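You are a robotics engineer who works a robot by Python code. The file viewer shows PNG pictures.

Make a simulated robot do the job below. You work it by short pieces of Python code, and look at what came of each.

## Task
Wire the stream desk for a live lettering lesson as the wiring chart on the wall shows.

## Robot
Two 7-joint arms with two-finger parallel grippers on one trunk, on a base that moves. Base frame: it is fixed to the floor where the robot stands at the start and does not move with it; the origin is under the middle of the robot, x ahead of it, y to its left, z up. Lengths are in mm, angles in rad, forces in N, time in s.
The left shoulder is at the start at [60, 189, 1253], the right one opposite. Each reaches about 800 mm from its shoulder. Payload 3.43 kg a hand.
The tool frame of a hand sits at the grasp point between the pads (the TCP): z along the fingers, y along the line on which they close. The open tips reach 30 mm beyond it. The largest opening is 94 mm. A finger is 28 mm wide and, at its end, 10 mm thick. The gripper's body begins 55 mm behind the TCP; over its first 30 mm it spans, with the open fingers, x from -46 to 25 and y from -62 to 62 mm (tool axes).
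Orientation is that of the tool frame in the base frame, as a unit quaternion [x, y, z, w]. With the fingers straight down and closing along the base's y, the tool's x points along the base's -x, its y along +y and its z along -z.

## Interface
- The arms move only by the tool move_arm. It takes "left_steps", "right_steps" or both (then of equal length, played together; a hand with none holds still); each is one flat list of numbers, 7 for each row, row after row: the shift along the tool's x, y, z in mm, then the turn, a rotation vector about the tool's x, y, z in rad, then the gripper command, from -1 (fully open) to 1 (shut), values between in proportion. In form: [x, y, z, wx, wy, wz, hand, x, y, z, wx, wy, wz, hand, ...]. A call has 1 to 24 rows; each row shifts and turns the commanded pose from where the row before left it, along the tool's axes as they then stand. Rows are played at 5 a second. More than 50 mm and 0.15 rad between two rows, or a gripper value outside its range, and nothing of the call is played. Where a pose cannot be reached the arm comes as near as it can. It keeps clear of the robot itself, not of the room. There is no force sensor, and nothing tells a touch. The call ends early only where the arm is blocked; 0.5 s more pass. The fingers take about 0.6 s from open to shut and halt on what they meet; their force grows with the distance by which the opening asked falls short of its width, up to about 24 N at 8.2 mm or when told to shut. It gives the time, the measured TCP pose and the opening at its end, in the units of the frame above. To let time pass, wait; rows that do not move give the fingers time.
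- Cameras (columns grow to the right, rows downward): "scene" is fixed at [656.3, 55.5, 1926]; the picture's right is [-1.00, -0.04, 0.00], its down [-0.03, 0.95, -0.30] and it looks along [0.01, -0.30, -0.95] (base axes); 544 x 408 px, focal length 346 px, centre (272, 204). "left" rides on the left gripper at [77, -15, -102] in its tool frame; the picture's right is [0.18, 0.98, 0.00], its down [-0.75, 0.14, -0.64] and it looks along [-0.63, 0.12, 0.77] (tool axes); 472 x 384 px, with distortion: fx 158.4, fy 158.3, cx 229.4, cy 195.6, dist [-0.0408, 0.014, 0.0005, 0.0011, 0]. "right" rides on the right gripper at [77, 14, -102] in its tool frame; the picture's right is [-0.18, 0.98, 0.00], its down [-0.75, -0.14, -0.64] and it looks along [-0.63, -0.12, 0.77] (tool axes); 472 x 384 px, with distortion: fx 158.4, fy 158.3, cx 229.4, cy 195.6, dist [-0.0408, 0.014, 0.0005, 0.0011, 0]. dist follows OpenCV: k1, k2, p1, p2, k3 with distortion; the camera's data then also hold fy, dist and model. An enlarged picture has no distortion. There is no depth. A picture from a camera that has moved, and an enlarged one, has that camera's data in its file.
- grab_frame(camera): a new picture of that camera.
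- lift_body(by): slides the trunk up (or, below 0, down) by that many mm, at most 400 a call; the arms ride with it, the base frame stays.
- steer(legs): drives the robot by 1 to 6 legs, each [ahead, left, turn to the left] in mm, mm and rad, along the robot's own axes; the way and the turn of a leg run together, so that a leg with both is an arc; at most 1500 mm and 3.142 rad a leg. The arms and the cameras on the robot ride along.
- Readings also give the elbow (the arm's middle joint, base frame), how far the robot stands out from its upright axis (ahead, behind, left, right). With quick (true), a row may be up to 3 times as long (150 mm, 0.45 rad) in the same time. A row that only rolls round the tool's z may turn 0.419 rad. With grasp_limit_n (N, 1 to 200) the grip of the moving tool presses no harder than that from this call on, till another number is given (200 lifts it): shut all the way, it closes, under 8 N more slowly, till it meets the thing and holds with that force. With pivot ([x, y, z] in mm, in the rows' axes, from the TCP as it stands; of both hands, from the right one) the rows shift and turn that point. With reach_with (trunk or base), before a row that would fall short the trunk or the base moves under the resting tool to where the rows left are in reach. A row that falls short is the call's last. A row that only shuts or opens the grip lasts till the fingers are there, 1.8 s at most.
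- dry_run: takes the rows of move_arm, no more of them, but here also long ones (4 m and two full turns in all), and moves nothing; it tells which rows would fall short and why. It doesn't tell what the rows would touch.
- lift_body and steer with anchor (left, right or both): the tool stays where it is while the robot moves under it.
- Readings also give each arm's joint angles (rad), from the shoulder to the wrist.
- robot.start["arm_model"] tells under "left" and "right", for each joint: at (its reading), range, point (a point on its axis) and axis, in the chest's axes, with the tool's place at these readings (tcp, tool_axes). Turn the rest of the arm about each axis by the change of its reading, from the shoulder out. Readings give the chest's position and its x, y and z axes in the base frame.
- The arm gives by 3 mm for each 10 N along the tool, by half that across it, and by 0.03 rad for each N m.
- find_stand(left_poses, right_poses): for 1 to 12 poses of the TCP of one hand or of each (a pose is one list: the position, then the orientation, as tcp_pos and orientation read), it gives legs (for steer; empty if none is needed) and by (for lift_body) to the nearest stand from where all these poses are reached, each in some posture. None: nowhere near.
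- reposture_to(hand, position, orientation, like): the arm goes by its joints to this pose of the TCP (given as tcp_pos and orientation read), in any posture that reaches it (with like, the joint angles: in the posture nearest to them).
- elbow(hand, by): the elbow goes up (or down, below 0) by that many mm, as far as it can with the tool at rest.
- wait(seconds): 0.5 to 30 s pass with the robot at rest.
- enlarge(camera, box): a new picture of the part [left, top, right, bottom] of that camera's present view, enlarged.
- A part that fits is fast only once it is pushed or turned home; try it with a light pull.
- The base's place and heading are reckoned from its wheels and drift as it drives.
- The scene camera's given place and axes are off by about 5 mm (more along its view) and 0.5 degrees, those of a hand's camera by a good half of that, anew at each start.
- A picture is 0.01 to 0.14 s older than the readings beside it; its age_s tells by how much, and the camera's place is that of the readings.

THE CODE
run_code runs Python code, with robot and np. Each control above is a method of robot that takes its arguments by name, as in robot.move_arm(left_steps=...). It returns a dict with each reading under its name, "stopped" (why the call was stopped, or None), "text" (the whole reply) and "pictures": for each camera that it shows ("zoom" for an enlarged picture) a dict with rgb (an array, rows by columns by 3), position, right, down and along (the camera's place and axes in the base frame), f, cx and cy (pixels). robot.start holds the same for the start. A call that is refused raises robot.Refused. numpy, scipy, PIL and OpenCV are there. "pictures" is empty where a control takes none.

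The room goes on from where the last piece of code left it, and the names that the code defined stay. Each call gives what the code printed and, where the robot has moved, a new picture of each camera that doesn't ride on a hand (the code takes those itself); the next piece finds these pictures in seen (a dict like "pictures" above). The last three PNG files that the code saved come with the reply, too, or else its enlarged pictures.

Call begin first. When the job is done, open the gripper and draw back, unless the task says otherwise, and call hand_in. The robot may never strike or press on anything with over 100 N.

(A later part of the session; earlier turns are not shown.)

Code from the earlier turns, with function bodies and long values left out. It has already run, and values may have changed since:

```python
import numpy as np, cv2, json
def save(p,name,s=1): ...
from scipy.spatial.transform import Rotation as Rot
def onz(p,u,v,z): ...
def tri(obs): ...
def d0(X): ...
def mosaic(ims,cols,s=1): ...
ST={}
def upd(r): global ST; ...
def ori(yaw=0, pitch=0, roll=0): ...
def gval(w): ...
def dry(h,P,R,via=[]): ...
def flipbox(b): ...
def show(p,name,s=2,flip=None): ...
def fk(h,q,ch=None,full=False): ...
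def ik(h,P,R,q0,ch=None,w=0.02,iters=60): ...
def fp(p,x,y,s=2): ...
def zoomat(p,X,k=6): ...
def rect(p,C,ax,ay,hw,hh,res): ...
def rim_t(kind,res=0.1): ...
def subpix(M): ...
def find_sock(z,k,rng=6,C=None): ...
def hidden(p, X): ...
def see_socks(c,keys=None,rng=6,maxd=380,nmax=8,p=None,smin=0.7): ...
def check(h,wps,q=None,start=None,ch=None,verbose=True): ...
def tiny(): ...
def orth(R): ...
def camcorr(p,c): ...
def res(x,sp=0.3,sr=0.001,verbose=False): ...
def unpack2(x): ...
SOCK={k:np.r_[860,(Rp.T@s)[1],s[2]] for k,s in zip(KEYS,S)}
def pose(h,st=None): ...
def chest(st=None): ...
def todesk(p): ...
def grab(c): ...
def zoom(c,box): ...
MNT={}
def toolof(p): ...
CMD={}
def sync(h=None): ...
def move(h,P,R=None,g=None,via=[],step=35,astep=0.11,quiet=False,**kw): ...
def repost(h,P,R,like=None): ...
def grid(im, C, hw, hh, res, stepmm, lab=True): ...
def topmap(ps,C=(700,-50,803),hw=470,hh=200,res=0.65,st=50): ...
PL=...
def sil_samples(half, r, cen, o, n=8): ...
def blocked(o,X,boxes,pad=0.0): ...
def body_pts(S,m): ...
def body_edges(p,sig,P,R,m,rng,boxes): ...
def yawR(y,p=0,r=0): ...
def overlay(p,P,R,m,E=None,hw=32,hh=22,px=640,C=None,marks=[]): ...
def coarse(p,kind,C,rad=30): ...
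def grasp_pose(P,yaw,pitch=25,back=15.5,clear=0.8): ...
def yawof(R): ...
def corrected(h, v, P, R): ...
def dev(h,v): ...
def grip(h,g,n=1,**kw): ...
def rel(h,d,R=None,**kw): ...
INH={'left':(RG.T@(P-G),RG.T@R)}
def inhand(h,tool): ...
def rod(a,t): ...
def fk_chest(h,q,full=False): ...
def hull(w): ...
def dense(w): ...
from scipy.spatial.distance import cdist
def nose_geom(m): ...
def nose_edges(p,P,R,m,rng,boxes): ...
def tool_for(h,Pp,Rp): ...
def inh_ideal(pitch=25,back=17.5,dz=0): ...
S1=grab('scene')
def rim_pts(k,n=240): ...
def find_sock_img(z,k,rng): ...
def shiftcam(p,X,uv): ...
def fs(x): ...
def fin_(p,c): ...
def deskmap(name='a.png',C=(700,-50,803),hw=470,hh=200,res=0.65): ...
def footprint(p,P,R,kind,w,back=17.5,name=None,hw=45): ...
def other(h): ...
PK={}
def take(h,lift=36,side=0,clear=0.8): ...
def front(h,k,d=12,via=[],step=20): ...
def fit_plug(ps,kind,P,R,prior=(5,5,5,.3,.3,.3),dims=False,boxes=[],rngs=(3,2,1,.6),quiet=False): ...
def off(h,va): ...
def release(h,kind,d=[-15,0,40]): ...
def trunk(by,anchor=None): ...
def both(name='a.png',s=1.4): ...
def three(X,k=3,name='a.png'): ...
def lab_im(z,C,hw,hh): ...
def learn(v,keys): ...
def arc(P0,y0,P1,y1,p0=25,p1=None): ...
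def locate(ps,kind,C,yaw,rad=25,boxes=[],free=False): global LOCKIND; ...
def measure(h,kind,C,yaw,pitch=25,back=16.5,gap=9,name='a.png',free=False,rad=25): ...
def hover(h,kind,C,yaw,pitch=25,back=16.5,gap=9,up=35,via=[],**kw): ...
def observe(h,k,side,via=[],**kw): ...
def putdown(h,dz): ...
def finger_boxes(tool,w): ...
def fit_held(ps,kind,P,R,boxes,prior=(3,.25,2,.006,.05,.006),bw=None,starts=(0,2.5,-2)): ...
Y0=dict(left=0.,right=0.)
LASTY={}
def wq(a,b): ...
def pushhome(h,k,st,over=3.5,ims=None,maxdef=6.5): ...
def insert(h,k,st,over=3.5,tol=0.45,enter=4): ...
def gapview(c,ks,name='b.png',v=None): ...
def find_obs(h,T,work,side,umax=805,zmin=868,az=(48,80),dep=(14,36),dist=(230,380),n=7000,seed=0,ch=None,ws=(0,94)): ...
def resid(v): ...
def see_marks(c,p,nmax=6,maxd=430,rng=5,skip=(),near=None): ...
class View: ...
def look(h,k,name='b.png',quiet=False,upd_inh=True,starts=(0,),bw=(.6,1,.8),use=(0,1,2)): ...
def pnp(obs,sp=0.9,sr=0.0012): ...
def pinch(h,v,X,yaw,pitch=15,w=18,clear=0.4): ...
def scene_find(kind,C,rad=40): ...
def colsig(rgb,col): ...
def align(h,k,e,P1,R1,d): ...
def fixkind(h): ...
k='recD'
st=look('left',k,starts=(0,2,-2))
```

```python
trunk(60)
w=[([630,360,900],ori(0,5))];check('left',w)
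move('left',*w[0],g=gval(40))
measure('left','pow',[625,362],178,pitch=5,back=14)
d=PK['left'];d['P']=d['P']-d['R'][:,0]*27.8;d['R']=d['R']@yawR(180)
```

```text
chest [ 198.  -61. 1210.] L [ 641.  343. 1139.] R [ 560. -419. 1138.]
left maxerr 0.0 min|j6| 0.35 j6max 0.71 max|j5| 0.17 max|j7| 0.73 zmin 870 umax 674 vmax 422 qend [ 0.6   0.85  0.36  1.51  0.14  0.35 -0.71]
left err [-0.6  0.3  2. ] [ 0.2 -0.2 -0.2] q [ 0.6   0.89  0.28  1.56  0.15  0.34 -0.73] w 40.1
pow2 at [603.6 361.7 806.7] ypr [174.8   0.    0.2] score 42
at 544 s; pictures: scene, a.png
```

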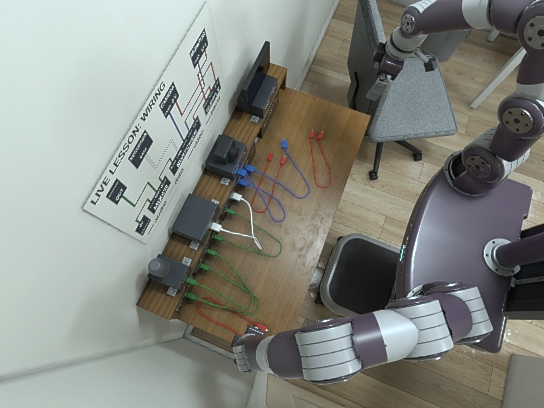

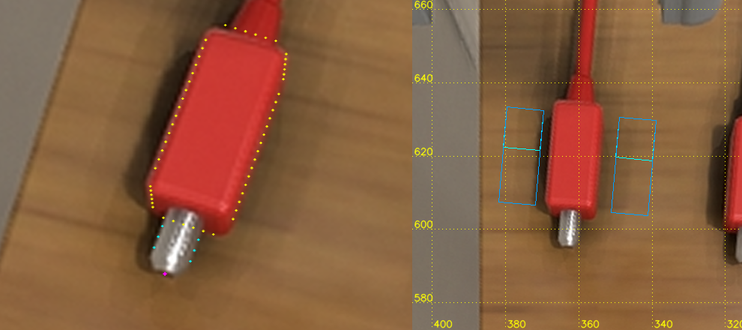

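```python
take('left',lift=15)
move('right',[560,-150,1060],ori(70,25),g=1,quiet=True)
move('left',[540,360,900],ori(0,5),step=12)
b=grab('right');z1=zoomat(b,[660,320,830],3)
move('left',[520,340,1030],ori(10,3),step=12)
b=grab('right');z2=zoomat(b,[640,320,870],2.5)
save(np.hstack([z['rgb'][::-1,::-1] for z in(z1,z2)]),'a.png',1.4)
```

```text
left width 21.3
to go [-1.8  0.6 -4.3]
left width 11.9
left err [-2.3 -0.8  1.4] [ 0.  -0.1 -0.5] q [ 0.62  1.    0.34  1.49  0.22  0.25 -0.9 ] w 11.9
left err [ 0.  -0.8  0.3] [-0.2  0.1 -0.2] q [ 0.74  0.68  0.51  1.75  0.4   0.15 -1.12] w 11.9
left err [ 0.2  0.4 -1.5] [ 0.1  0.  -0.4] q [ 0.71  0.36  0.3   2.05  0.07  0.39 -0.58] w 11.9
at 556 s; pictures: scene, a.png
```

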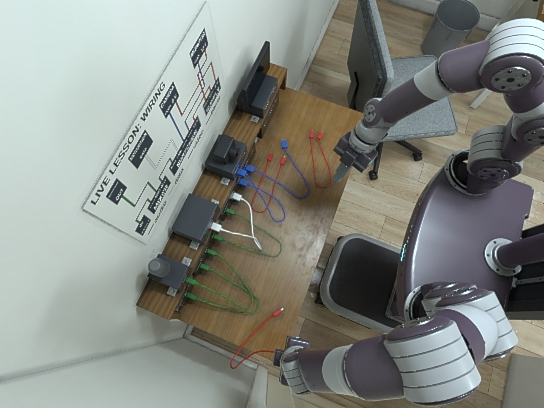

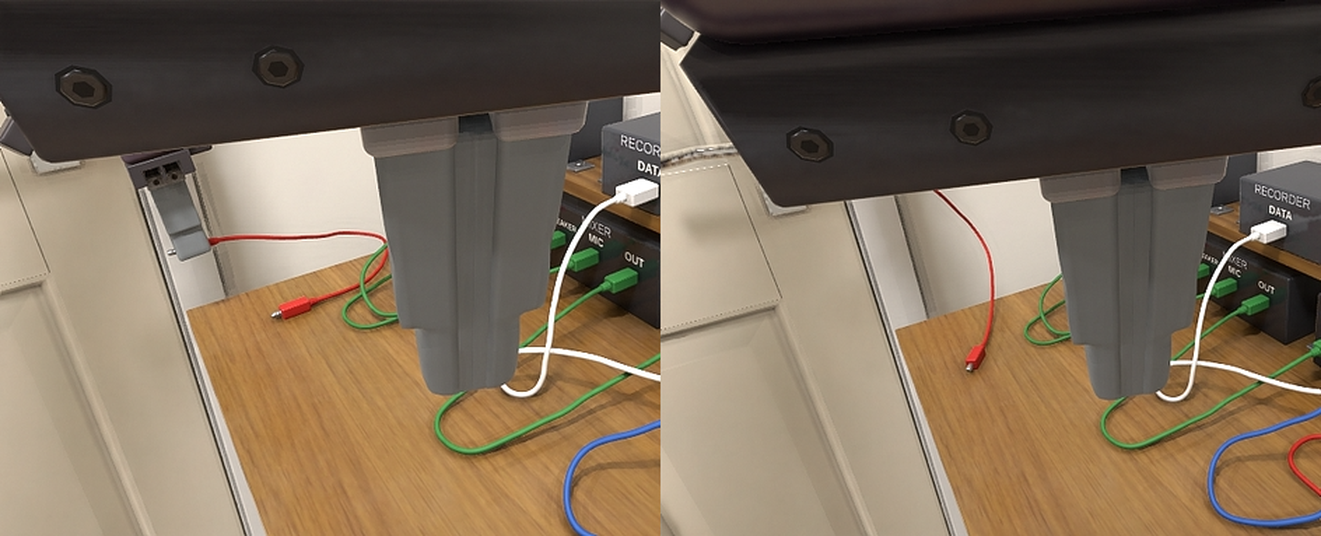

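```python
move('right',[560,-420,1080],ori(5,8),g=-1,quiet=True)
w=arc(CMD['left'][0],10,[560,150,1010],70,3,3)+arc([560,150,1010],70,[565,-40,900],105,3,4)
e,q=check('left',w);move('left',*w[-1],via=w[:-1],step=15,astep=.09)
a=grab('left');show(a,'a.png',1.5)
```

```text
left maxerr 0.0 min|j6| 0.26 j6max 0.38 max|j5| 0.24 max|j7| 2.52 zmin 870 umax 632 vmax 393 qend [-0.51  0.65  0.59  1.65 -0.17  0.3   2.52]
left err [-3.1  0.3  1.7] [ 0.1  0.2 -0.2] q [-0.51  0.67  0.58  1.65 -0.18  0.29  2.53] w 11.9
at 566 s; pictures: scene, a.png
```

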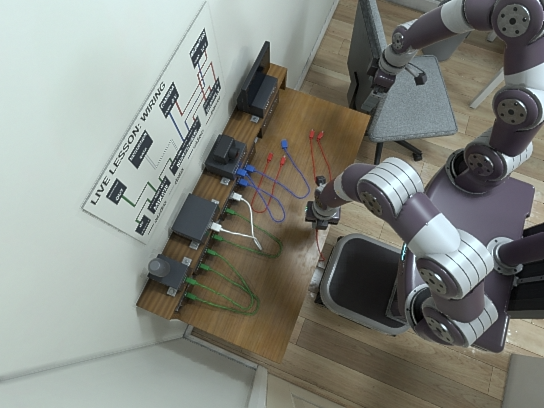

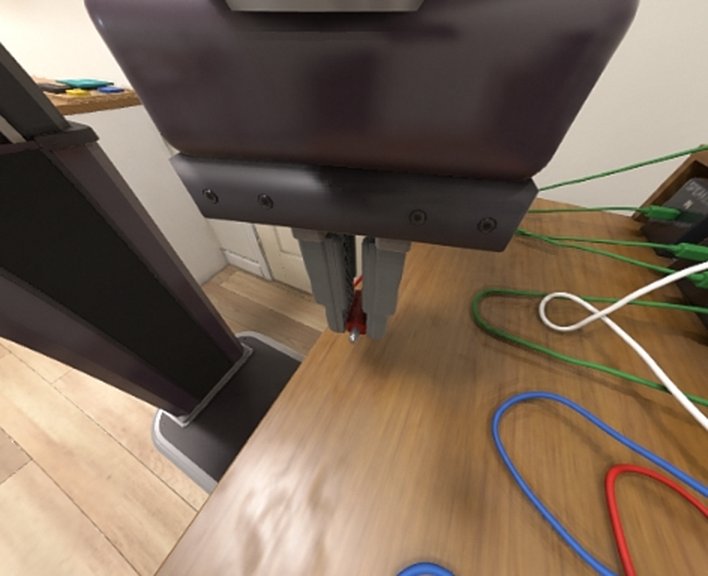

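```python
b=grab('right');z1=zoomat(b,[520,20,700],2);zs=zoom('scene',[270,190,370,290])
save(np.hstack([z1['rgb'][::-1,::-1][:380],zs['rgb'][14:394]]),'a.png',1.3)
```

```text
at 569 s; pictures: a.png
```

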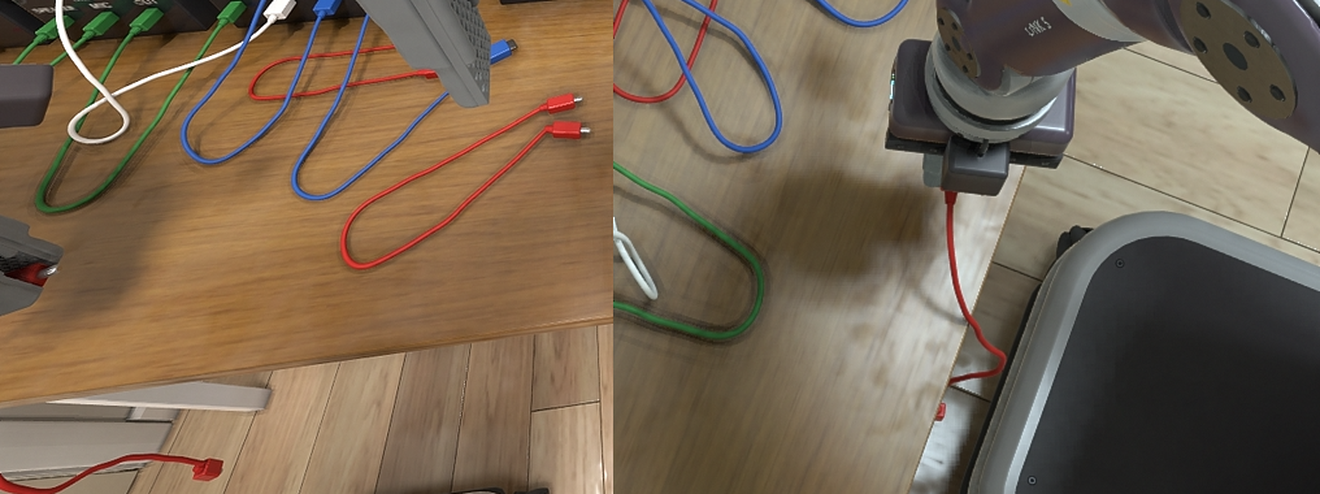

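```python
w=[([500,-30,980],ori(95,5))];check('left',w);move('left',*w[0],step=15)
trunk(195)
w=[([505,0,1250],ori(90,6)),([520,20,1315],ori(90,8))];e,q=check('left',w);assert e<3
move('left',*w[1],via=w[:1],step=15)
move('right',[560,-330,1200],ori(60,15),g=-1,quiet=True)
upd(robot.wait(seconds=1.5))
b=grab('right');z1=zoomat(b,[530,50,900],2.2);zs=zoom('scene',[270,190,370,290])
save(np.hstack([z1['rgb'][::-1,::-1][:380],zs['rgb'][14:394]]),'a.png',1.3)
```

```text
left maxerr 0.0 min|j6| 0.29 j6max 0.31 max|j5| 0.22 max|j7| 2.52 zmin 880 umax 625 vmax 13 qend [-0.61  0.33  0.57  1.99 -0.22  0.31  2.49]
left err [-2.2  0.2  1. ] [ 0.1 -0.2 -0.3] q [-0.6   0.32  0.59  1.97 -0.2   0.32  2.47] w 11.9
chest [ 199.  -63. 1411.] L [ 502.  -29. 1174.] R [ 560. -424. 1272.]
left maxerr 0.0 min|j6| 0.35 j6max 0.74 max|j5| 0.20 max|j7| 2.44 zmin 1159 umax 582 vmax 58 qend [-0.46  0.08  0.25  2.15 -0.18  0.74  2.19]
left err [-0.   1.5 -1.9] [-0.2  0.2  0.1] q [-0.47  0.02  0.35  2.08 -0.19  0.76  2.19] w 11.9
at 583 s; pictures: scene, a.png
```

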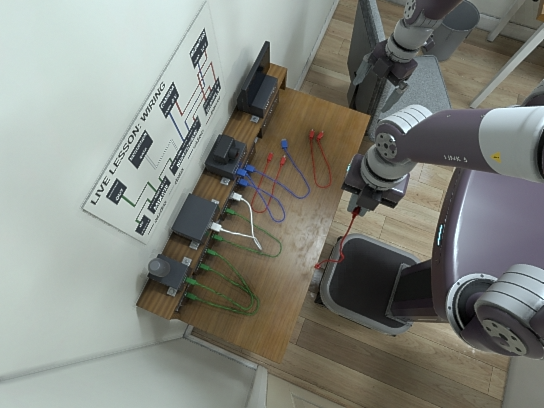

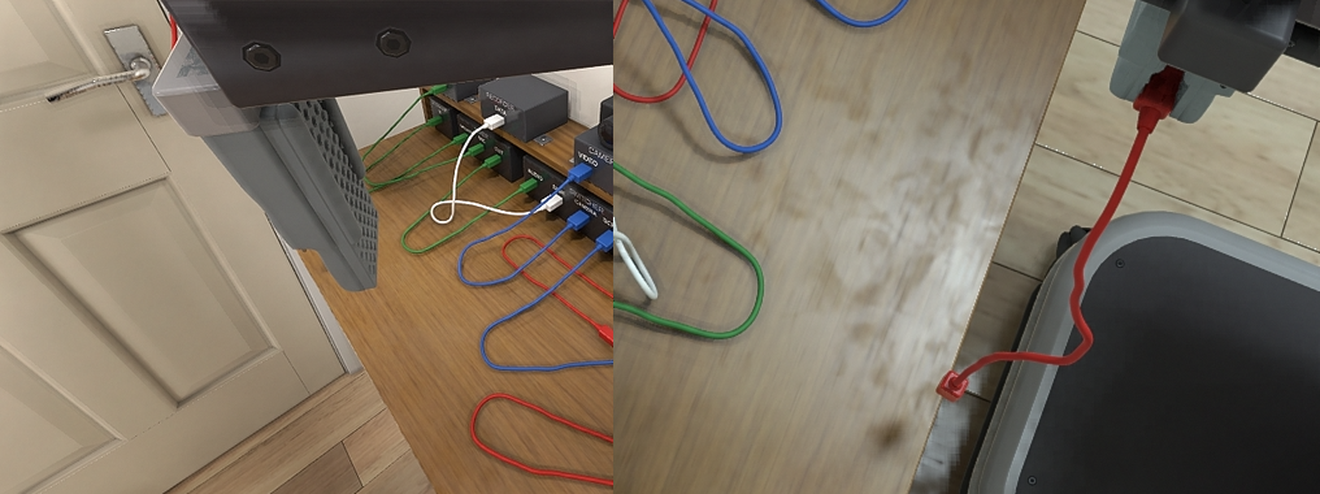

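```python
move('left',[590,10,1315],ori(90,8),step=12,quiet=True);upd(robot.wait(seconds=1))
move('left',[590,25,1268],ori(90,7),step=10,quiet=True)
move('left',[590,120,1190],ori(90,5),step=12,quiet=True)
zs1=zoom('scene',[245,225,335,335]);b=grab('right');z1=zoomat(b,[590,100,850],3)
save(np.hstack([z1['rgb'][::-1,::-1][:380],zs1['rgb'][14:394]]),'a.png',1.2)
```

```text
at 590 s; pictures: scene, a.png
```

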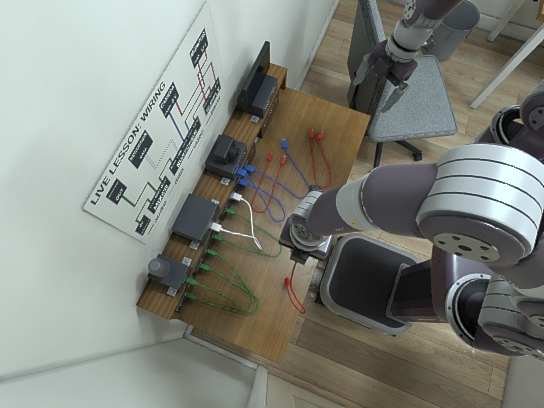

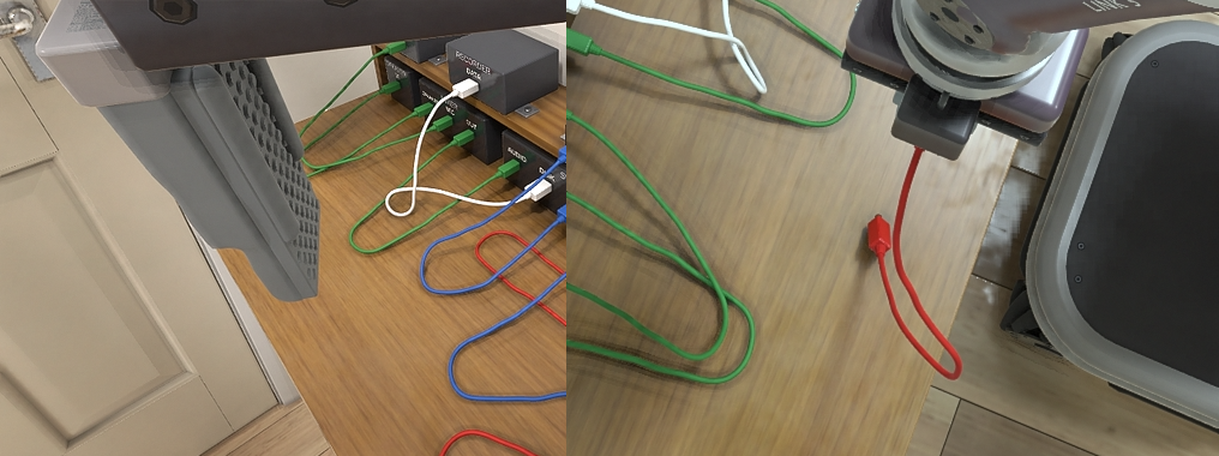

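```python
trunk(-170)
zs1=zoom('scene',[245,225,335,335])
move('left',[575,60,900],ori(95,5),step=12,quiet=True)
zs2=zoom('scene',[245,225,335,335])
save(np.hstack([zs1['rgb'],zs2['rgb']]),'a.png',1.1)
```

```text
chest [ 197.  -62. 1244.] L [ 591.  119. 1021.] R [ 560. -326. 1032.]
at 596 s; pictures: scene, a.png
```

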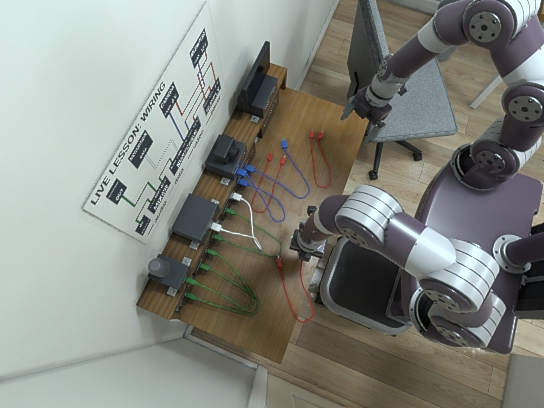

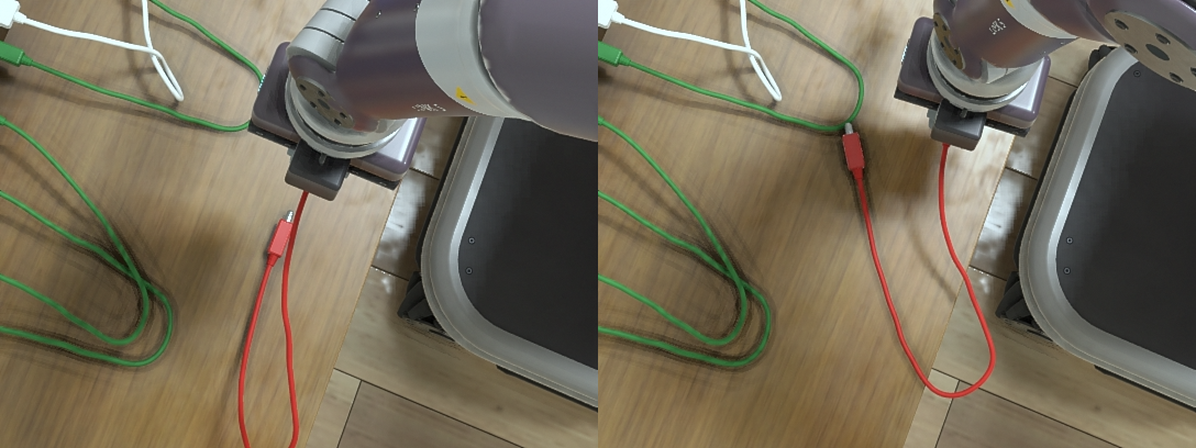

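```python
G,RG=grasp_pose([570,0,806],72,5,0)
w=[([572,15,860],ori(72,5)),(G+[0,0,2.5],RG)];check('left',w)
move('left',*w[1],via=w[:1],step=10,astep=.07)
show(zoom('scene',[245,215,345,335]),'a.png',1.2)
```

```text
left maxerr 0.0 min|j6| 0.15 j6max 0.19 max|j5| 0.64 max|j7| 2.36 zmin 805 umax 638 vmax 98 qend [-0.43  0.84  0.8   1.39 -0.63  0.15  2.33]
left err [ 1.1 -1.3  0.4] [-0.2  0.1 -0.1] q [-0.43  0.81  0.87  1.35 -0.62  0.16  2.32] w 11.9
at 599 s; pictures: scene, a.png
```

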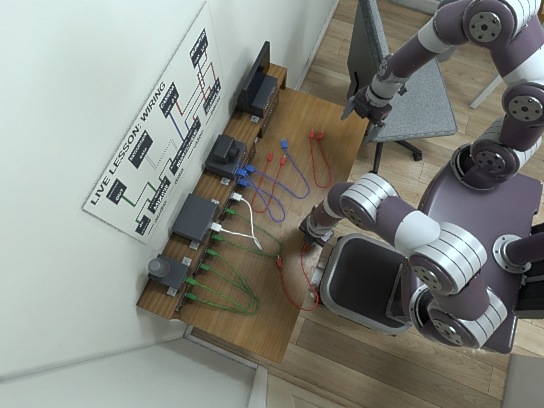

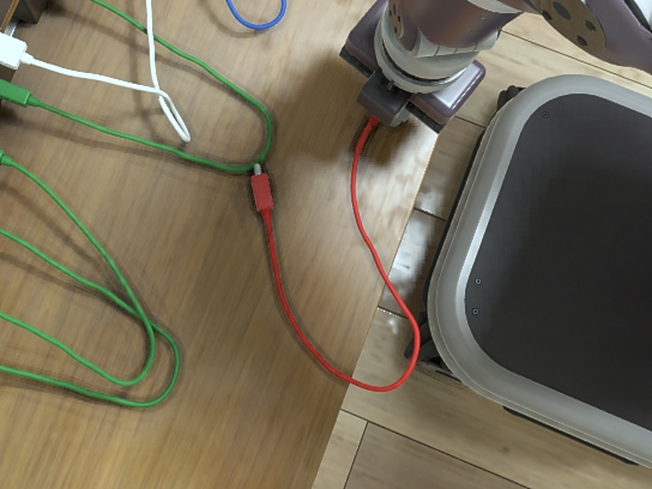

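```python
rel('left',[38,-12,2],ori(78,5),step=8,quiet=True)
rel('left',[0,0,-4],quiet=True)
grip('left',gval(22));upd(robot.wait(seconds=1))
rel('left',[0,0,60],step=15,quiet=True)
move('left',[600,200,1080],ori(10,8),via=[([620,50,1000],ori(50,5))],quiet=True)
deskmap(C=(670,-120,803),hw=420,hh=215,res=0.65)
```

```text
left width 22.0
at 606 s; pictures: scene, a.png
```

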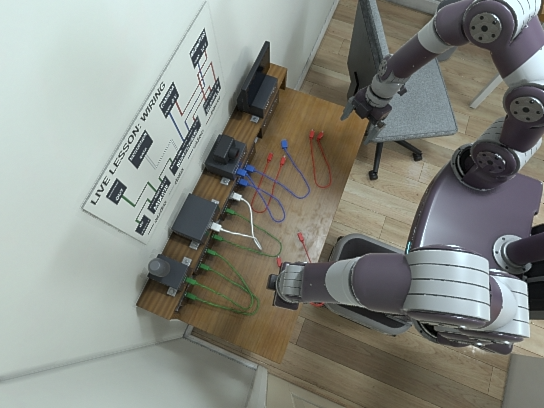

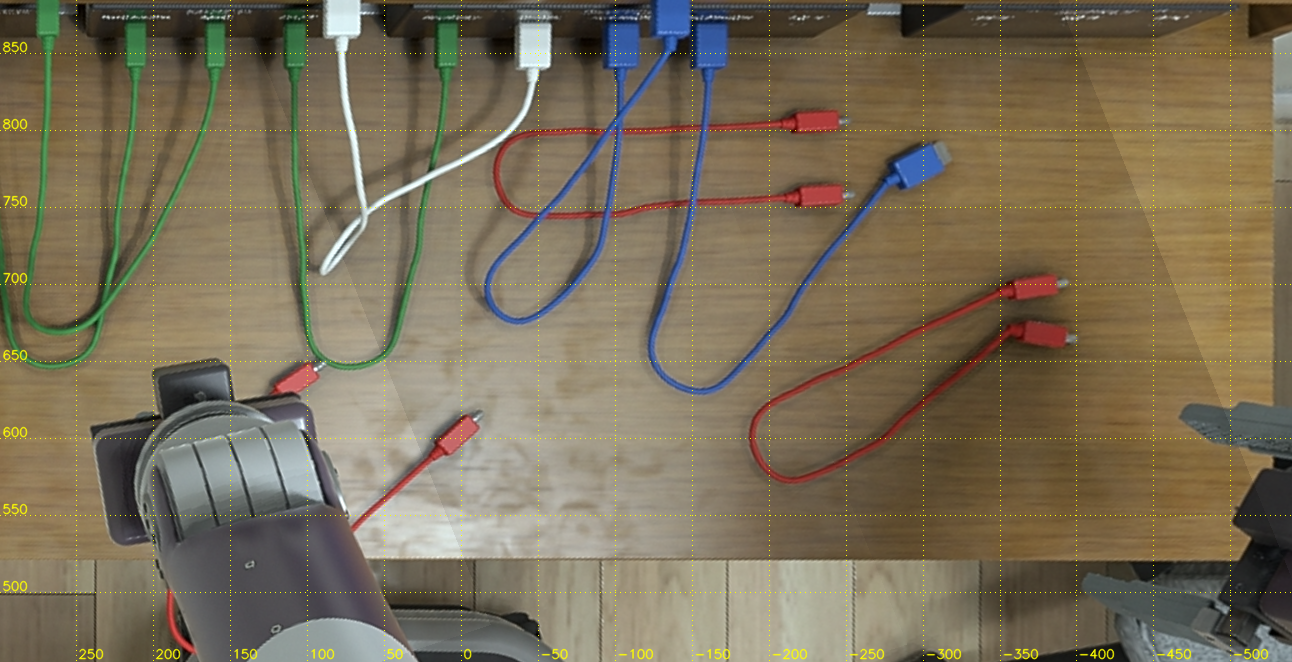

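```python
move('left',[640,345,1100],ori(0,10),quiet=True)
c1=[scene_find('pow',C) for C in([603,3],[638,108])]
upd(robot.wait(seconds=10))
c2=[scene_find('pow',C) for C in([603,3],[638,108])];print(np.array(c2)-c1)
show(zoom('scene',[245,215,345,335]),'a.png',1.2)
```

```text
Traceback (most recent call last):
  File "code123", line 3, in <module>
    c1=[scene_find('pow',C) for C in([603,3],[638,108])]
        ~~~~~~~~~~^^^^^^^^^
  File "code81", line 3, in scene_find
    z=zoomat(S1,[C[0],C[1],806],4.5);c=coarse(z,kind,C,rad);print('scene',np.round(c,1));return c
                                       ~~~~~~^^^^^^^^^^^^^^
  File "code22", line 14, in coarse
    if best is None or np.linalg.norm(best-C)>rad: raise RuntimeError('no plug found')
                                                   ^^^^^^^^^^^^^^^^^^^^^^^^^^^^^^^^^^^
RuntimeError: no plug found
at 608 s; pictures: scene, 2270_zoom.png
```

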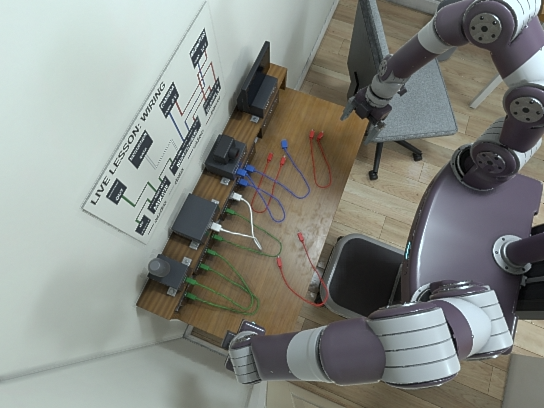

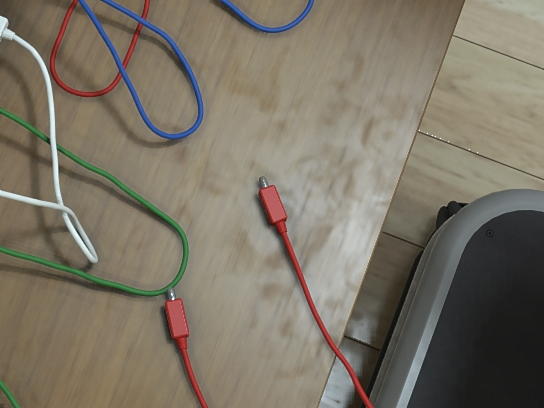

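```python
def colsig(rgb,col):
    f=rgb.astype(np.float32);R,G,B=f[...,0],f[...,1],f[...,2];s=R+G+B+30
    if col=='g': x=((G-np.maximum(R,B))/s+0.02)/0.16
    if col=='r': x=((R-G-1.5*np.maximum(G-B,0))/s-0.05)/0.2
    if col=='b': x=((B-R)/s-0.06)/0.2
    if col=='w': x=np.clip((B/(R+5)-0.6)/0.18,0,1)*np.clip((f.min(2)-75)/110,0,1)
    return np.clip(x,0,1)
c1=[scene_find('pow',C) for C in([603,3],[638,108])]
upd(robot.wait(seconds=10))
c2=[scene_find('pow',C) for C in([603,3],[638,108])];print(np.array(c2)-c1);tiny()
```

```text
scene [601.4   4.4 806.2]
scene [636.2 108.9 806.2]
scene [601.4   4.5 806.2]
scene [636.2 108.9 806.2]
[[-0.062  0.102  0.   ]
 [ 0.017  0.042  0.   ]]
at 618 s; pictures: scene, t.png
```

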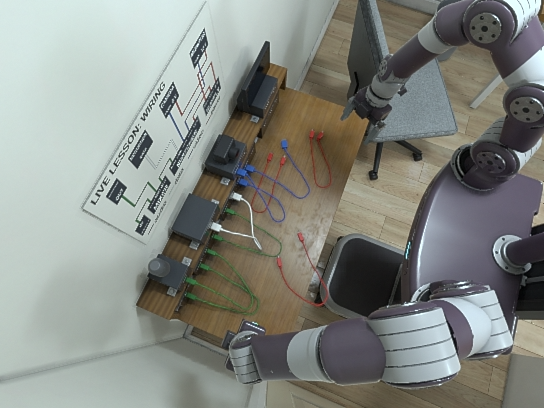

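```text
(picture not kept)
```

```python
move('right',[600,-380,1120],ori(-20,10),via=[([600,-350,1100],ori(20,8))])
b=grab('right');show(b,'a.png',2)
zc=zoom('scene',[330,0,430,150]);show(zc,'b.png',1.5)
```

```text
right err [0.2 1.6 0. ] [-0.  -0.5 -0.2] q [ 0.35  0.26  0.23  2.02  0.    0.46 -0.02] w 93.7
at 622 s; pictures: scene, a.png, b.png
```

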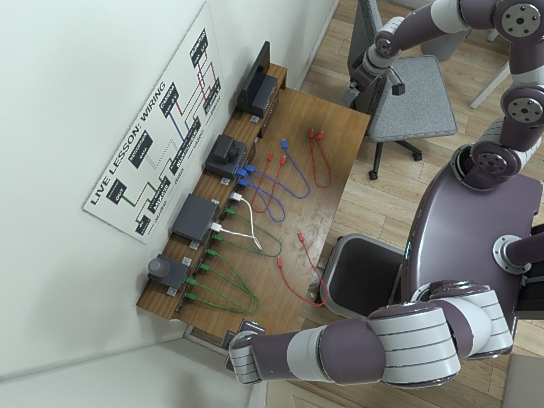

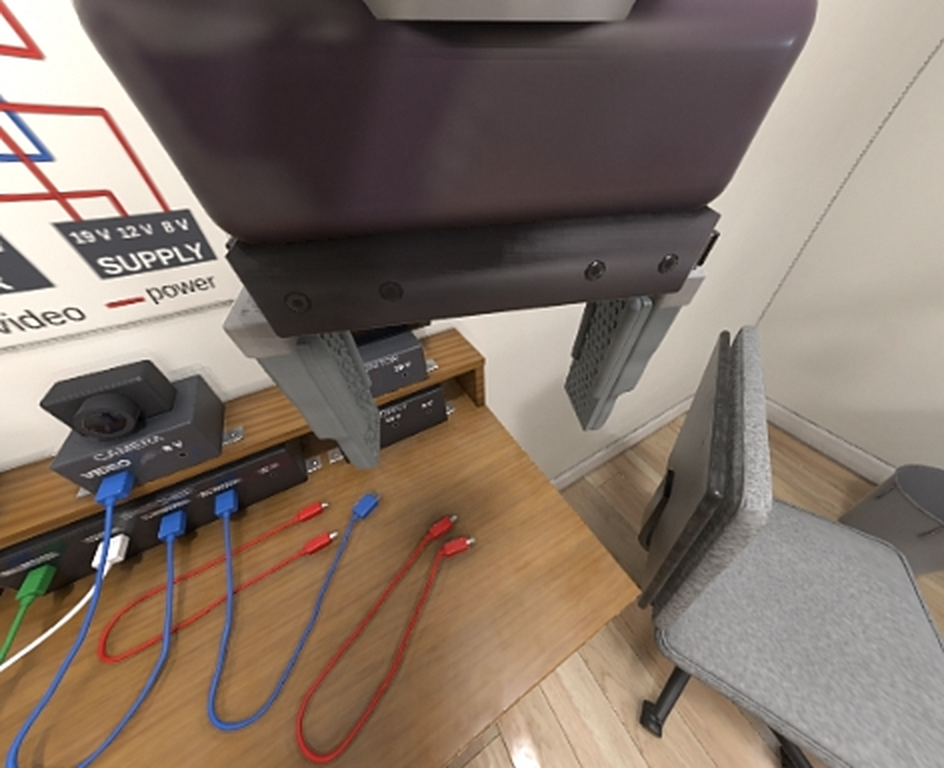

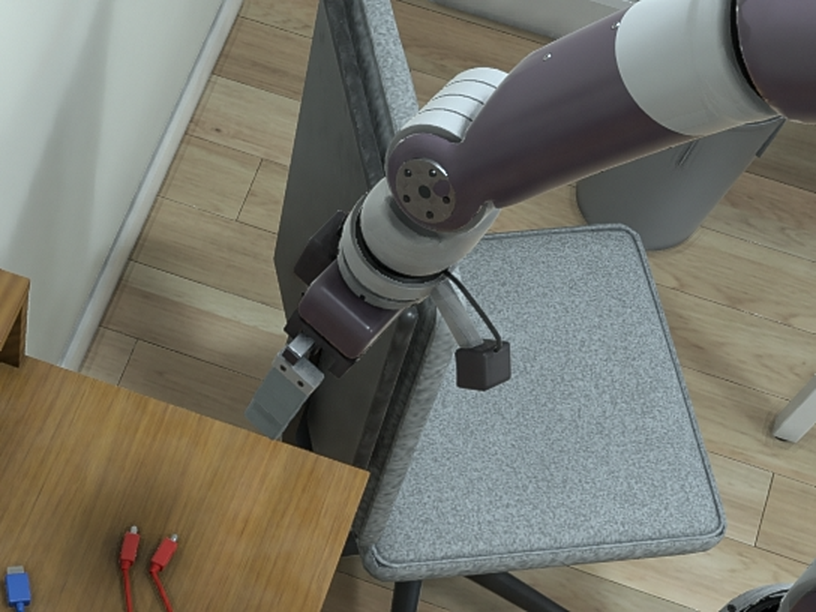

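```python
print('back top',tri([fp(b,718,500),(zc,410/1.5,312/1.5)]))
print('seat corner',tri([fp(b,662,640),(zc,372/1.5,560/1.5)]))
print('desk corner',tri([fp(b,641,593),(zc,369/1.5,472/1.5)]))
print('wheel',onz(b,*fp(b,652,725)[1:],20), onz(S1,373,176,20))
tiny()
```

```text
back top (array([ 537.585, -706.238,  803.377]), [np.float64(2.8449735760961388), np.float64(2.8449735760962707)])
seat corner (array([ 456.772, -666.722,  447.37 ]), [np.float64(3.2608290859364457), np.float64(3.2608290859364435)])
desk corner (array([ 520.806, -527.781,  801.87 ]), [np.float64(1.1352804572379283), np.float64(1.1352804572378787)])
wheel [ 324.807 -685.828   20.   ] [ 334.867 -692.411   20.   ]
at 622 s; pictures: t.png
```

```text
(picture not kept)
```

```python
trunk(-90)
w=arc(CMD['right'][0],-20,[700,-290,990],-60,10,12)+arc([700,-290,990],-60,[750,-225,910],-88,12,25)
hover('right','pow',[757,-232],-88,via=w,up=40,back=17)
```

```text
chest [ 196.  -61. 1153.] L [ 638.  343. 1012.] R [ 600. -381. 1031.]
right maxerr 0.0 min|j6| 0.46 j6max 0.95 max|j5| 0.55 max|j7| 2.15 zmin 806 umax 818 vmax -68 qend [-0.25  1.17  0.3   0.93 -0.55  0.91  2.15]
right err [-0.8  1.3 -0.4] [0.2 0.3 0.1] q [-0.25  1.1   0.2   1.1  -0.56  0.91  2.16] w 36.1
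pow2 at [ 757.9 -242.5  806.7] ypr [-86.6  -0.1   0.1] score 45
at 628 s; pictures: scene, a.png
```

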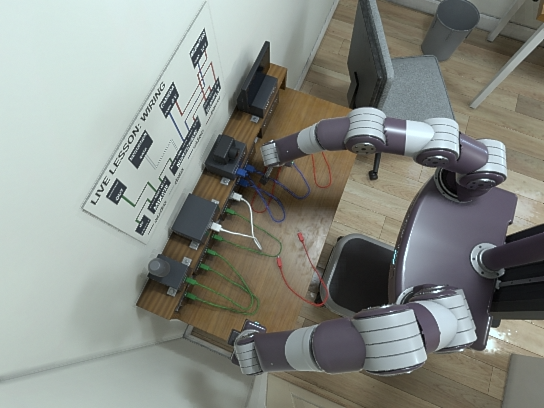

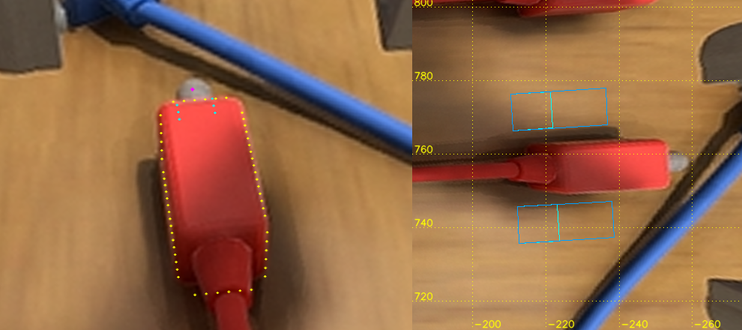

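```python
take('right',lift=0);fixkind('right');rel('right',[0,0,35],step=12,quiet=True)
k='sup12'
w=arc(CMD['right'][0],-87,[745,-330,895],-65,25,14)+arc([745,-330,895],-65,[760,-375,895],5,14,14)
e,q=check('right',w);assert e<3;move('right',*w[-1],via=w[:-1],step=12,astep=.08)
trunk(-115,'right')
front('right',k,d=14,step=12)
deskmap(C=(700,-250,803),hw=270,hh=185,res=0.6)
```

```text
right width 21.3
to go [ 0.6  0.9 -3. ]
right width 12.2
pow
right maxerr 0.0 min|j6| 0.38 j6max 0.84 max|j5| 0.56 max|j7| 2.08 zmin 844 umax 817 vmax -77 qend [ 0.26  0.85  0.33  1.3   0.21  0.44 -0.54]
right err [-0.3  0.6  1.2] [0.2 0.  0.2] q [ 0.26  0.9   0.21  1.39  0.21  0.42 -0.55] w 12.2
chest [ 198.  -62. 1040.] L [640. 345. 895.] R [ 760. -376.  894.]
right maxerr 0.0 min|j6| 0.41 j6max 0.59 max|j5| 0.27 max|j7| 0.48 zmin 841 umax 826 vmax -309 qend [ 0.24  0.73  0.29  1.3   0.27  0.41 -0.48]
right err [-0.2  0.1 -0.6] [-0.2  0.  -0.4] q [ 0.24  0.78  0.18  1.38  0.3   0.4  -0.52] w 12.1
at 643 s; pictures: scene, a.png
```

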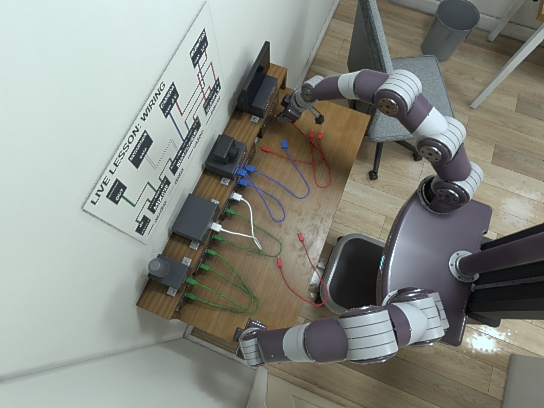

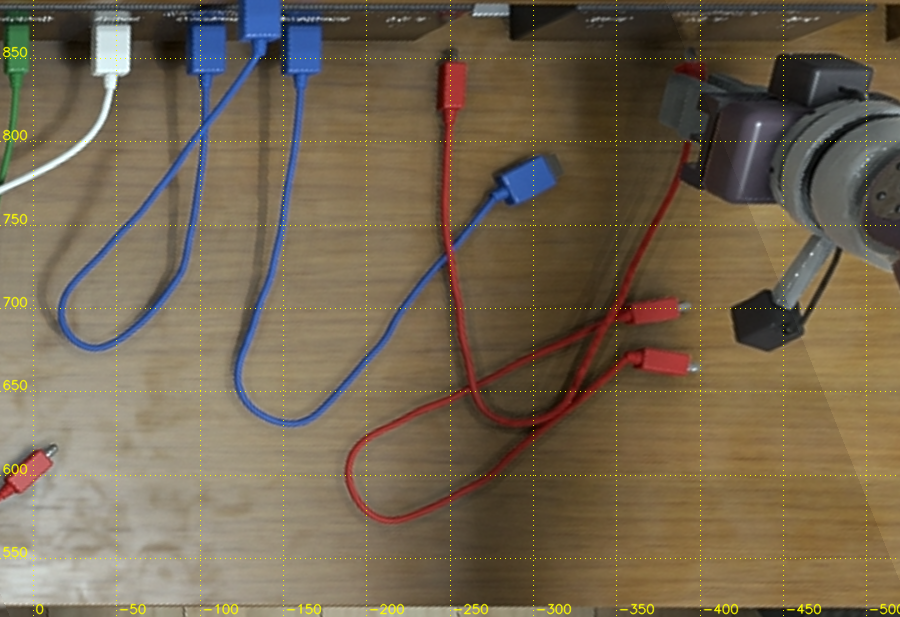

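```python
CORDS=[np.array([[822,-91,926],[790,-80,900],[760,-65,870],[720,-35,845],[697,-21,825]]),np.array([[822,99,926],[780,95,915],[750,88,880],[735,80,840]]),np.array([[822,269,926],[760,272,905],[700,280,850]])]
def cordpts(): return np.concatenate([np.linspace(c[i],c[i+1],6) for c in CORDS for i in range(len(c)-1)])
def find_obs(h,T,work,side,umax=805,zmin=868,az=(48,80),dep=(14,36),dist=(230,380),n=7000,seed=0,ch=None,ws=(0,94)):
    rs=np.random.RandomState(seed);t,Rm=MNT[h];W=work[0]+dense(20)@work[1].T;c=[];DN={w:dense(w) for w in ws};CP=cordpts()
    for i in range(n):
        a,d,L=rs.uniform(*az),rs.uniform(*dep),rs.uniform(*dist);w=ws[i%len(ws)]
        dirv=yawR(-side*a,d)@[1,0,0];C=T-L*dirv;R=ori(-side*(a+rs.uniform(-40,45)),rs.uniform(15,52));P=C-R@t
        H=P+DN[w]@R.T
        if H[:,0].max()>umax or H[:,2].min()<zmin or H[:,1].max()>440 or H[:,1].min()<-600: continue
        x=(R@Rm).T@dirv
        if x[2]<0.3 or abs(x[0]/x[2])>1.15 or abs(x[1]/x[2])>0.9: continue
        if blocked(C,T+np.array([[0,0,0],[-25,0,0],[12,0,0]]),finger_boxes((P,R),w),6).any(): continue
        if cdist(H,W).min()<45 or cdist(H,CP).min()<35: continue
        if np.linalg.norm(np.cross(CP-C,dirv),axis=1).min()<14: continue
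        c.append((abs(a-72)/8+d/12+L/80,P,R,w,(a,d,L)))
    c.sort(key=lambda x:x[0]);q0=np.array(ST[h+'_joint angles'])
    for s,P,R,w,info in c[:250]:
        q,e,ea=ik(h,P,R,q0,ch,iters=30)
        if e<.5 and ea<.005 and 0.25<q[5]<0.88 and abs(q[4])<2.2 and abs(q[6])<2.8 and q[3]>0.5:
            print('obs',np.round(P),'yaw/pitch',np.round([yawof(-R),np.degrees(np.arccos(-R[2,2]))]),'w',w,'az/dep/L',np.round(info),'q',np.round(q,2));return P,R,w
    raise RuntimeError('no observer pose (%d candidates)'%len(c))
move('left',[640,300,1010],ori(-15,15),quiet=True)
observe('right',k,1,zmin=885,via=[([660,50,1020],ori(-50,25)),([700,-150,1000],ori(-65,30))])
st=look('right',k,starts=(0,2,-2));print(LASTY)
```

```text
obs [ 745. -181.  950.] yaw/pitch [-79.  50.] w 0 az/dep/L [ 65.  18. 364.] q [-0.31  0.69  0.26  1.32  1.2   0.79 -1.91]
left maxerr 0.0 min|j6| 0.65 j6max 0.80 max|j5| 1.19 max|j7| 1.90 zmin 930 umax 805 vmax 356 qend [-0.31  0.66  0.31  1.28  1.19  0.79 -1.9 ]
left err [-0.9  1.   3.1] [-0.1  0.4  0.1] q [-0.32  0.65  0.32  1.28  1.2   0.78 -1.91] w 0.2
right pnp ['sup19', 'sw12'] [-1.1  0.1  0.1 -0.2 -0.3 -1.3] res 0.06
left pnp ['sup12', 'sup19', 'sw12', 'swScr*', 'cam8'] [-0.4 -1.  -2.1  0.3 -1.  -1.4] res 0.09
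held: shift [ 1.99  0.09 -0.92] turn [ 0.   0.2 -0. ] n [5, 15, 17] [0, 6, 14] tip-sock [-12.87  -1.05  -0.4 ] ypr [0.4 0.1 0.3] gap 22.4
{'right': 0.08, 'left': -0.02}
at 650 s; pictures: scene, b.png
```

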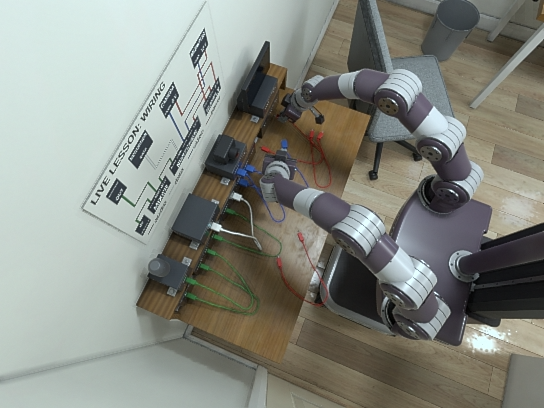

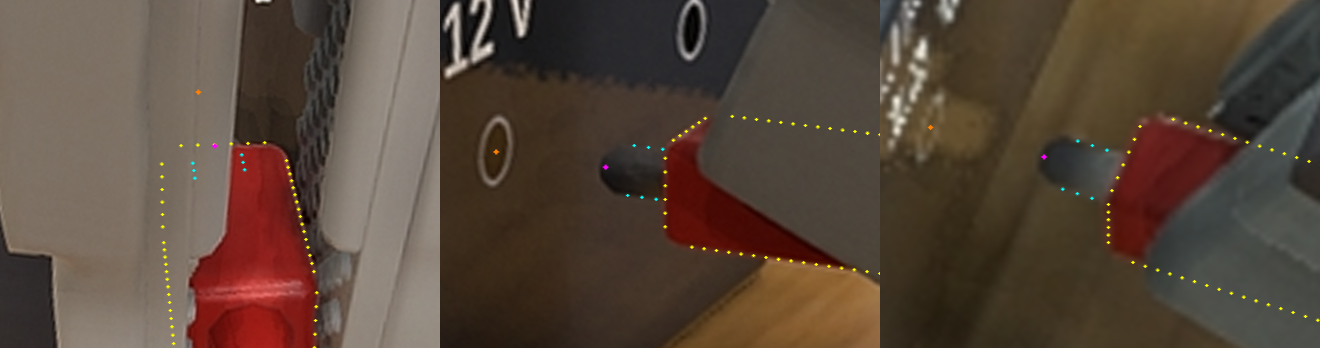

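```python
PL['pow']['n']=PL['pow2']['n']=10
insert('right',k,st)
```

```text
held: shift [ 0.11  0.05 -0.22] turn [ 0.  -0.3 -0. ] n [5, 13, 17] [0, 11, 14] tip-sock [-1.86  1.39  0.02] ypr [ 0.3 -0.1  0.3] gap 11.9
held: shift [ 0.04  0.03 -0.13] turn [ 0.  -0.2 -0. ] n [5, 13, 17] [0, 7, 11] tip-sock [-3.12  0.84  1.01] ypr [ 0.3 -0.3  0.3] gap 13.1
held: shift [0.21 0.03 0.03] turn [ 0.   0.2 -0. ] n [5, 15, 17] [0, 9, 11] tip-sock [-2.82  0.83 -0.65] ypr [ 0.3 -0.1  0.3] gap 12.8
held: shift [-0.08  0.02 -0.02] turn [ 0.   0.1 -0. ] n [5, 13, 17] [0, 10, 11] tip-sock [-3.16  0.64 -0.54] ypr [ 0.3 -0.   0.3] gap 13.2
held: shift [-0.27  0.07  0.06] turn [ 0.  -0.4 -0. ] n [5, 13, 17] [0, 6, 11] tip-sock [2.89 0.15 0.27] ypr [ 0.2 -0.1  0.1] gap 7.1
defl [-0.7  0.   0.5]
held: shift [2.05 0.22 0.23] turn [0.  0.4 0.1] n [1, 10, 11] [0, 0, 0] tip-sock [11.91  0.39  0.21] ypr [0.4 0.5 0.3] gap -1.9
defl -3.5
held: shift [ 0.59  0.21 -0.03] turn [ 0.  -1.5  0. ] n [1, 14, 10] [0, 0, 0] tip-sock [12.45  0.37  1.  ] ypr [ 0.2 -1.4  0.1] gap -2.5
pull defl 1.3
sup12 HOME
at 657 s; pictures: scene, b.png
```

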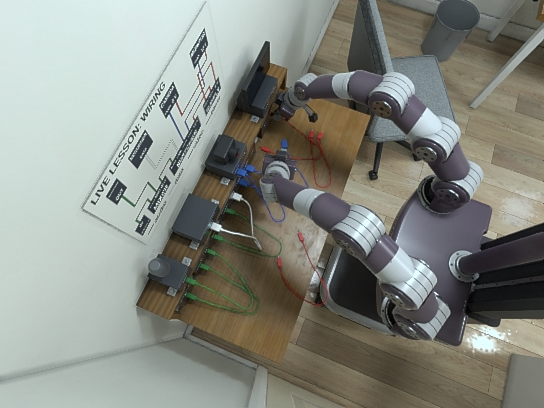

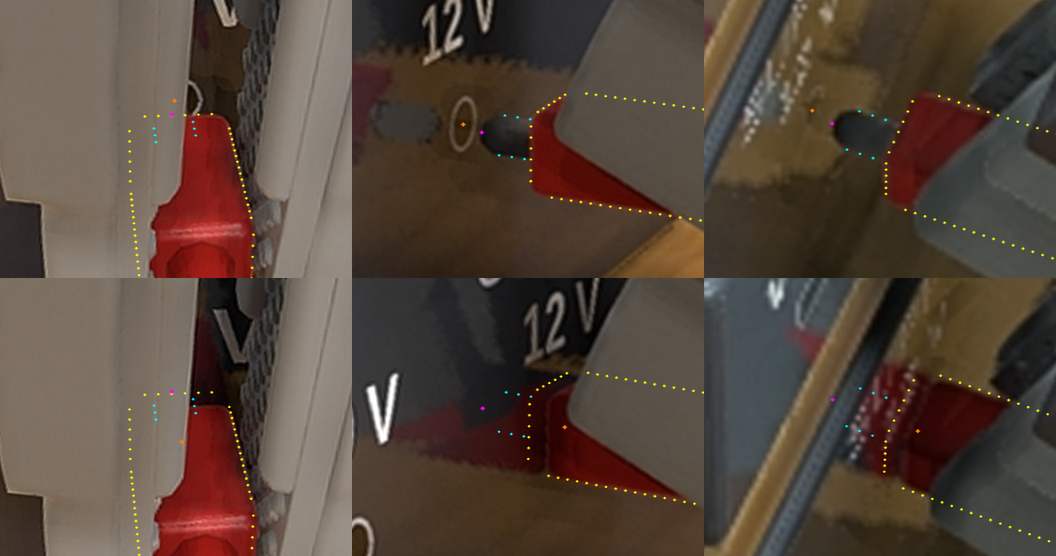

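```python
def look(h,k,name='b.png',quiet=False,upd_inh=True,starts=(0,),bw=(.6,1,.8),use=(0,1,2),prior=(3,.25,2,.006,.05,.006)):
    kind=PK[h]['kind'];m=PL[kind];o=other(h)
    va=View(h,quiet=quiet,skip=(k,));vb=View(o,quiet=quiet,near=SOCK[k])
    Pp,Rp=inhand(h,va.tool());bx=finger_boxes(va.tool(),ST[h+'_grip_width']+1)+finger_boxes(vb.tool(),ST[o+'_grip_width'])
    zb=vb.at(Pp,6);za=va.at(Pp+Rp@[-10,0,0],4);zs=zoomat(S1,Pp,6);ps=[za,zb,zs]
    if Pp[0]>857.5: prior=(.12,.25,.5,.006,.02,.006);upd_inh=False
    P1,R1=fit_held([ps[i] for i in use],kind,Pp,Rp,bx,bw=[bw[i] for i in use],starts=starts,prior=prior)
    e=P1+R1@[m['n'],0,0]-SOCK[k];print(' tip-sock',np.round(e,2),'ypr',np.round(Rot.from_matrix(R1).as_euler('ZYX',degrees=True),1),'gap %.1f'%(860-P1[0]))
    if upd_inh:
        Pt,Rt=va.tool();a=Rt.T@(P1-Pt);LASTY[h]=round(float(a[1]),2);a[1]=Y0[h];f=Rt.T@R1[:,0];ph=np.degrees(np.arctan2(f[2],-f[0]));INH[h]=(a,ori(0,ph).T)
    save(mosaic([overlay(p,P1,R1,m,C=P1+[3,0,0],marks=[SOCK[k]],hw=24,hh=19,px=440) for p in ps],3),name)
    return e,P1,R1,va,vb
release('right','pow')
move('right',[740,-420,990],ori(0,20),quiet=True)
gapview('left',['sup12'])
move('left',[660,60,1020],ori(-45,25),via=[([700,-140,1010],ori(-65,30))],quiet=True)
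deskmap(C=(700,-250,803),hw=270,hh=185,res=0.7)
```

```text
right width 24.9
at 662 s; pictures: scene, b.png, a.png
```

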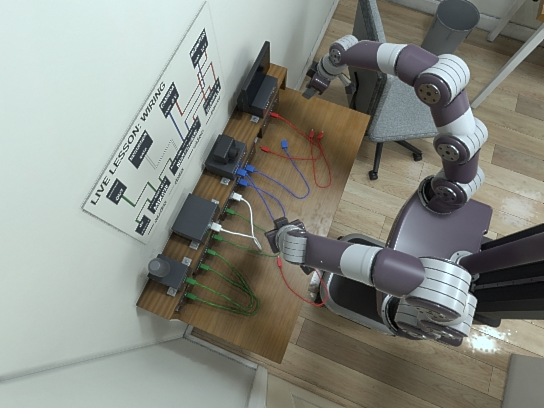

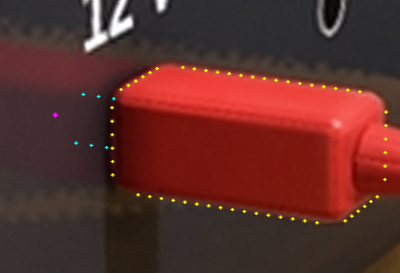

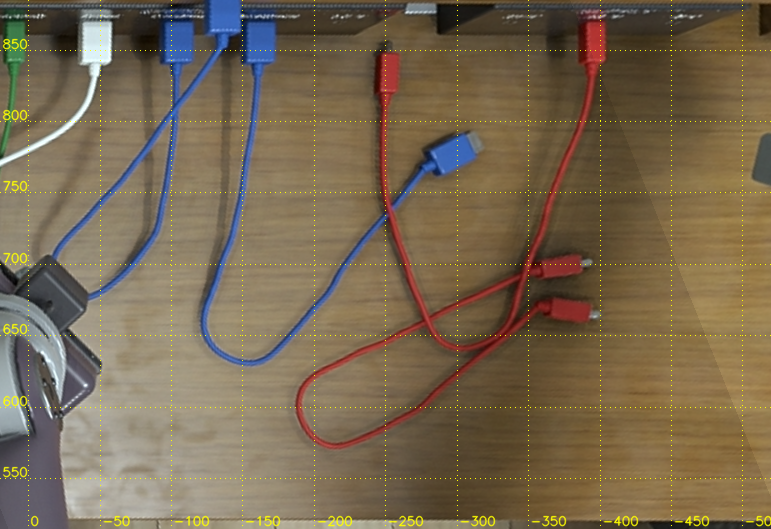

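```python
hover('right','pow',[833,-251],0,via=[([770,-270,940],ori(0,20))],up=30,back=17)
```

```text
right maxerr 0.0 min|j6| 0.31 j6max 0.71 max|j5| 0.18 max|j7| 0.48 zmin 806 umax 836 vmax -189 qend [-0.01  0.78  0.31  1.31  0.    0.31 -0.  ]
right err [ 0.1 -0.1 -2.4] [ 0.2 -0.  -0.4] q [-0.01  0.75  0.21  1.39  0.    0.35 -0.01] w 35.6
pow at [ 845.3 -249.9  806.1] ypr [-3.   0.1 -0. ] score 45
at 665 s; pictures: scene, a.png
```

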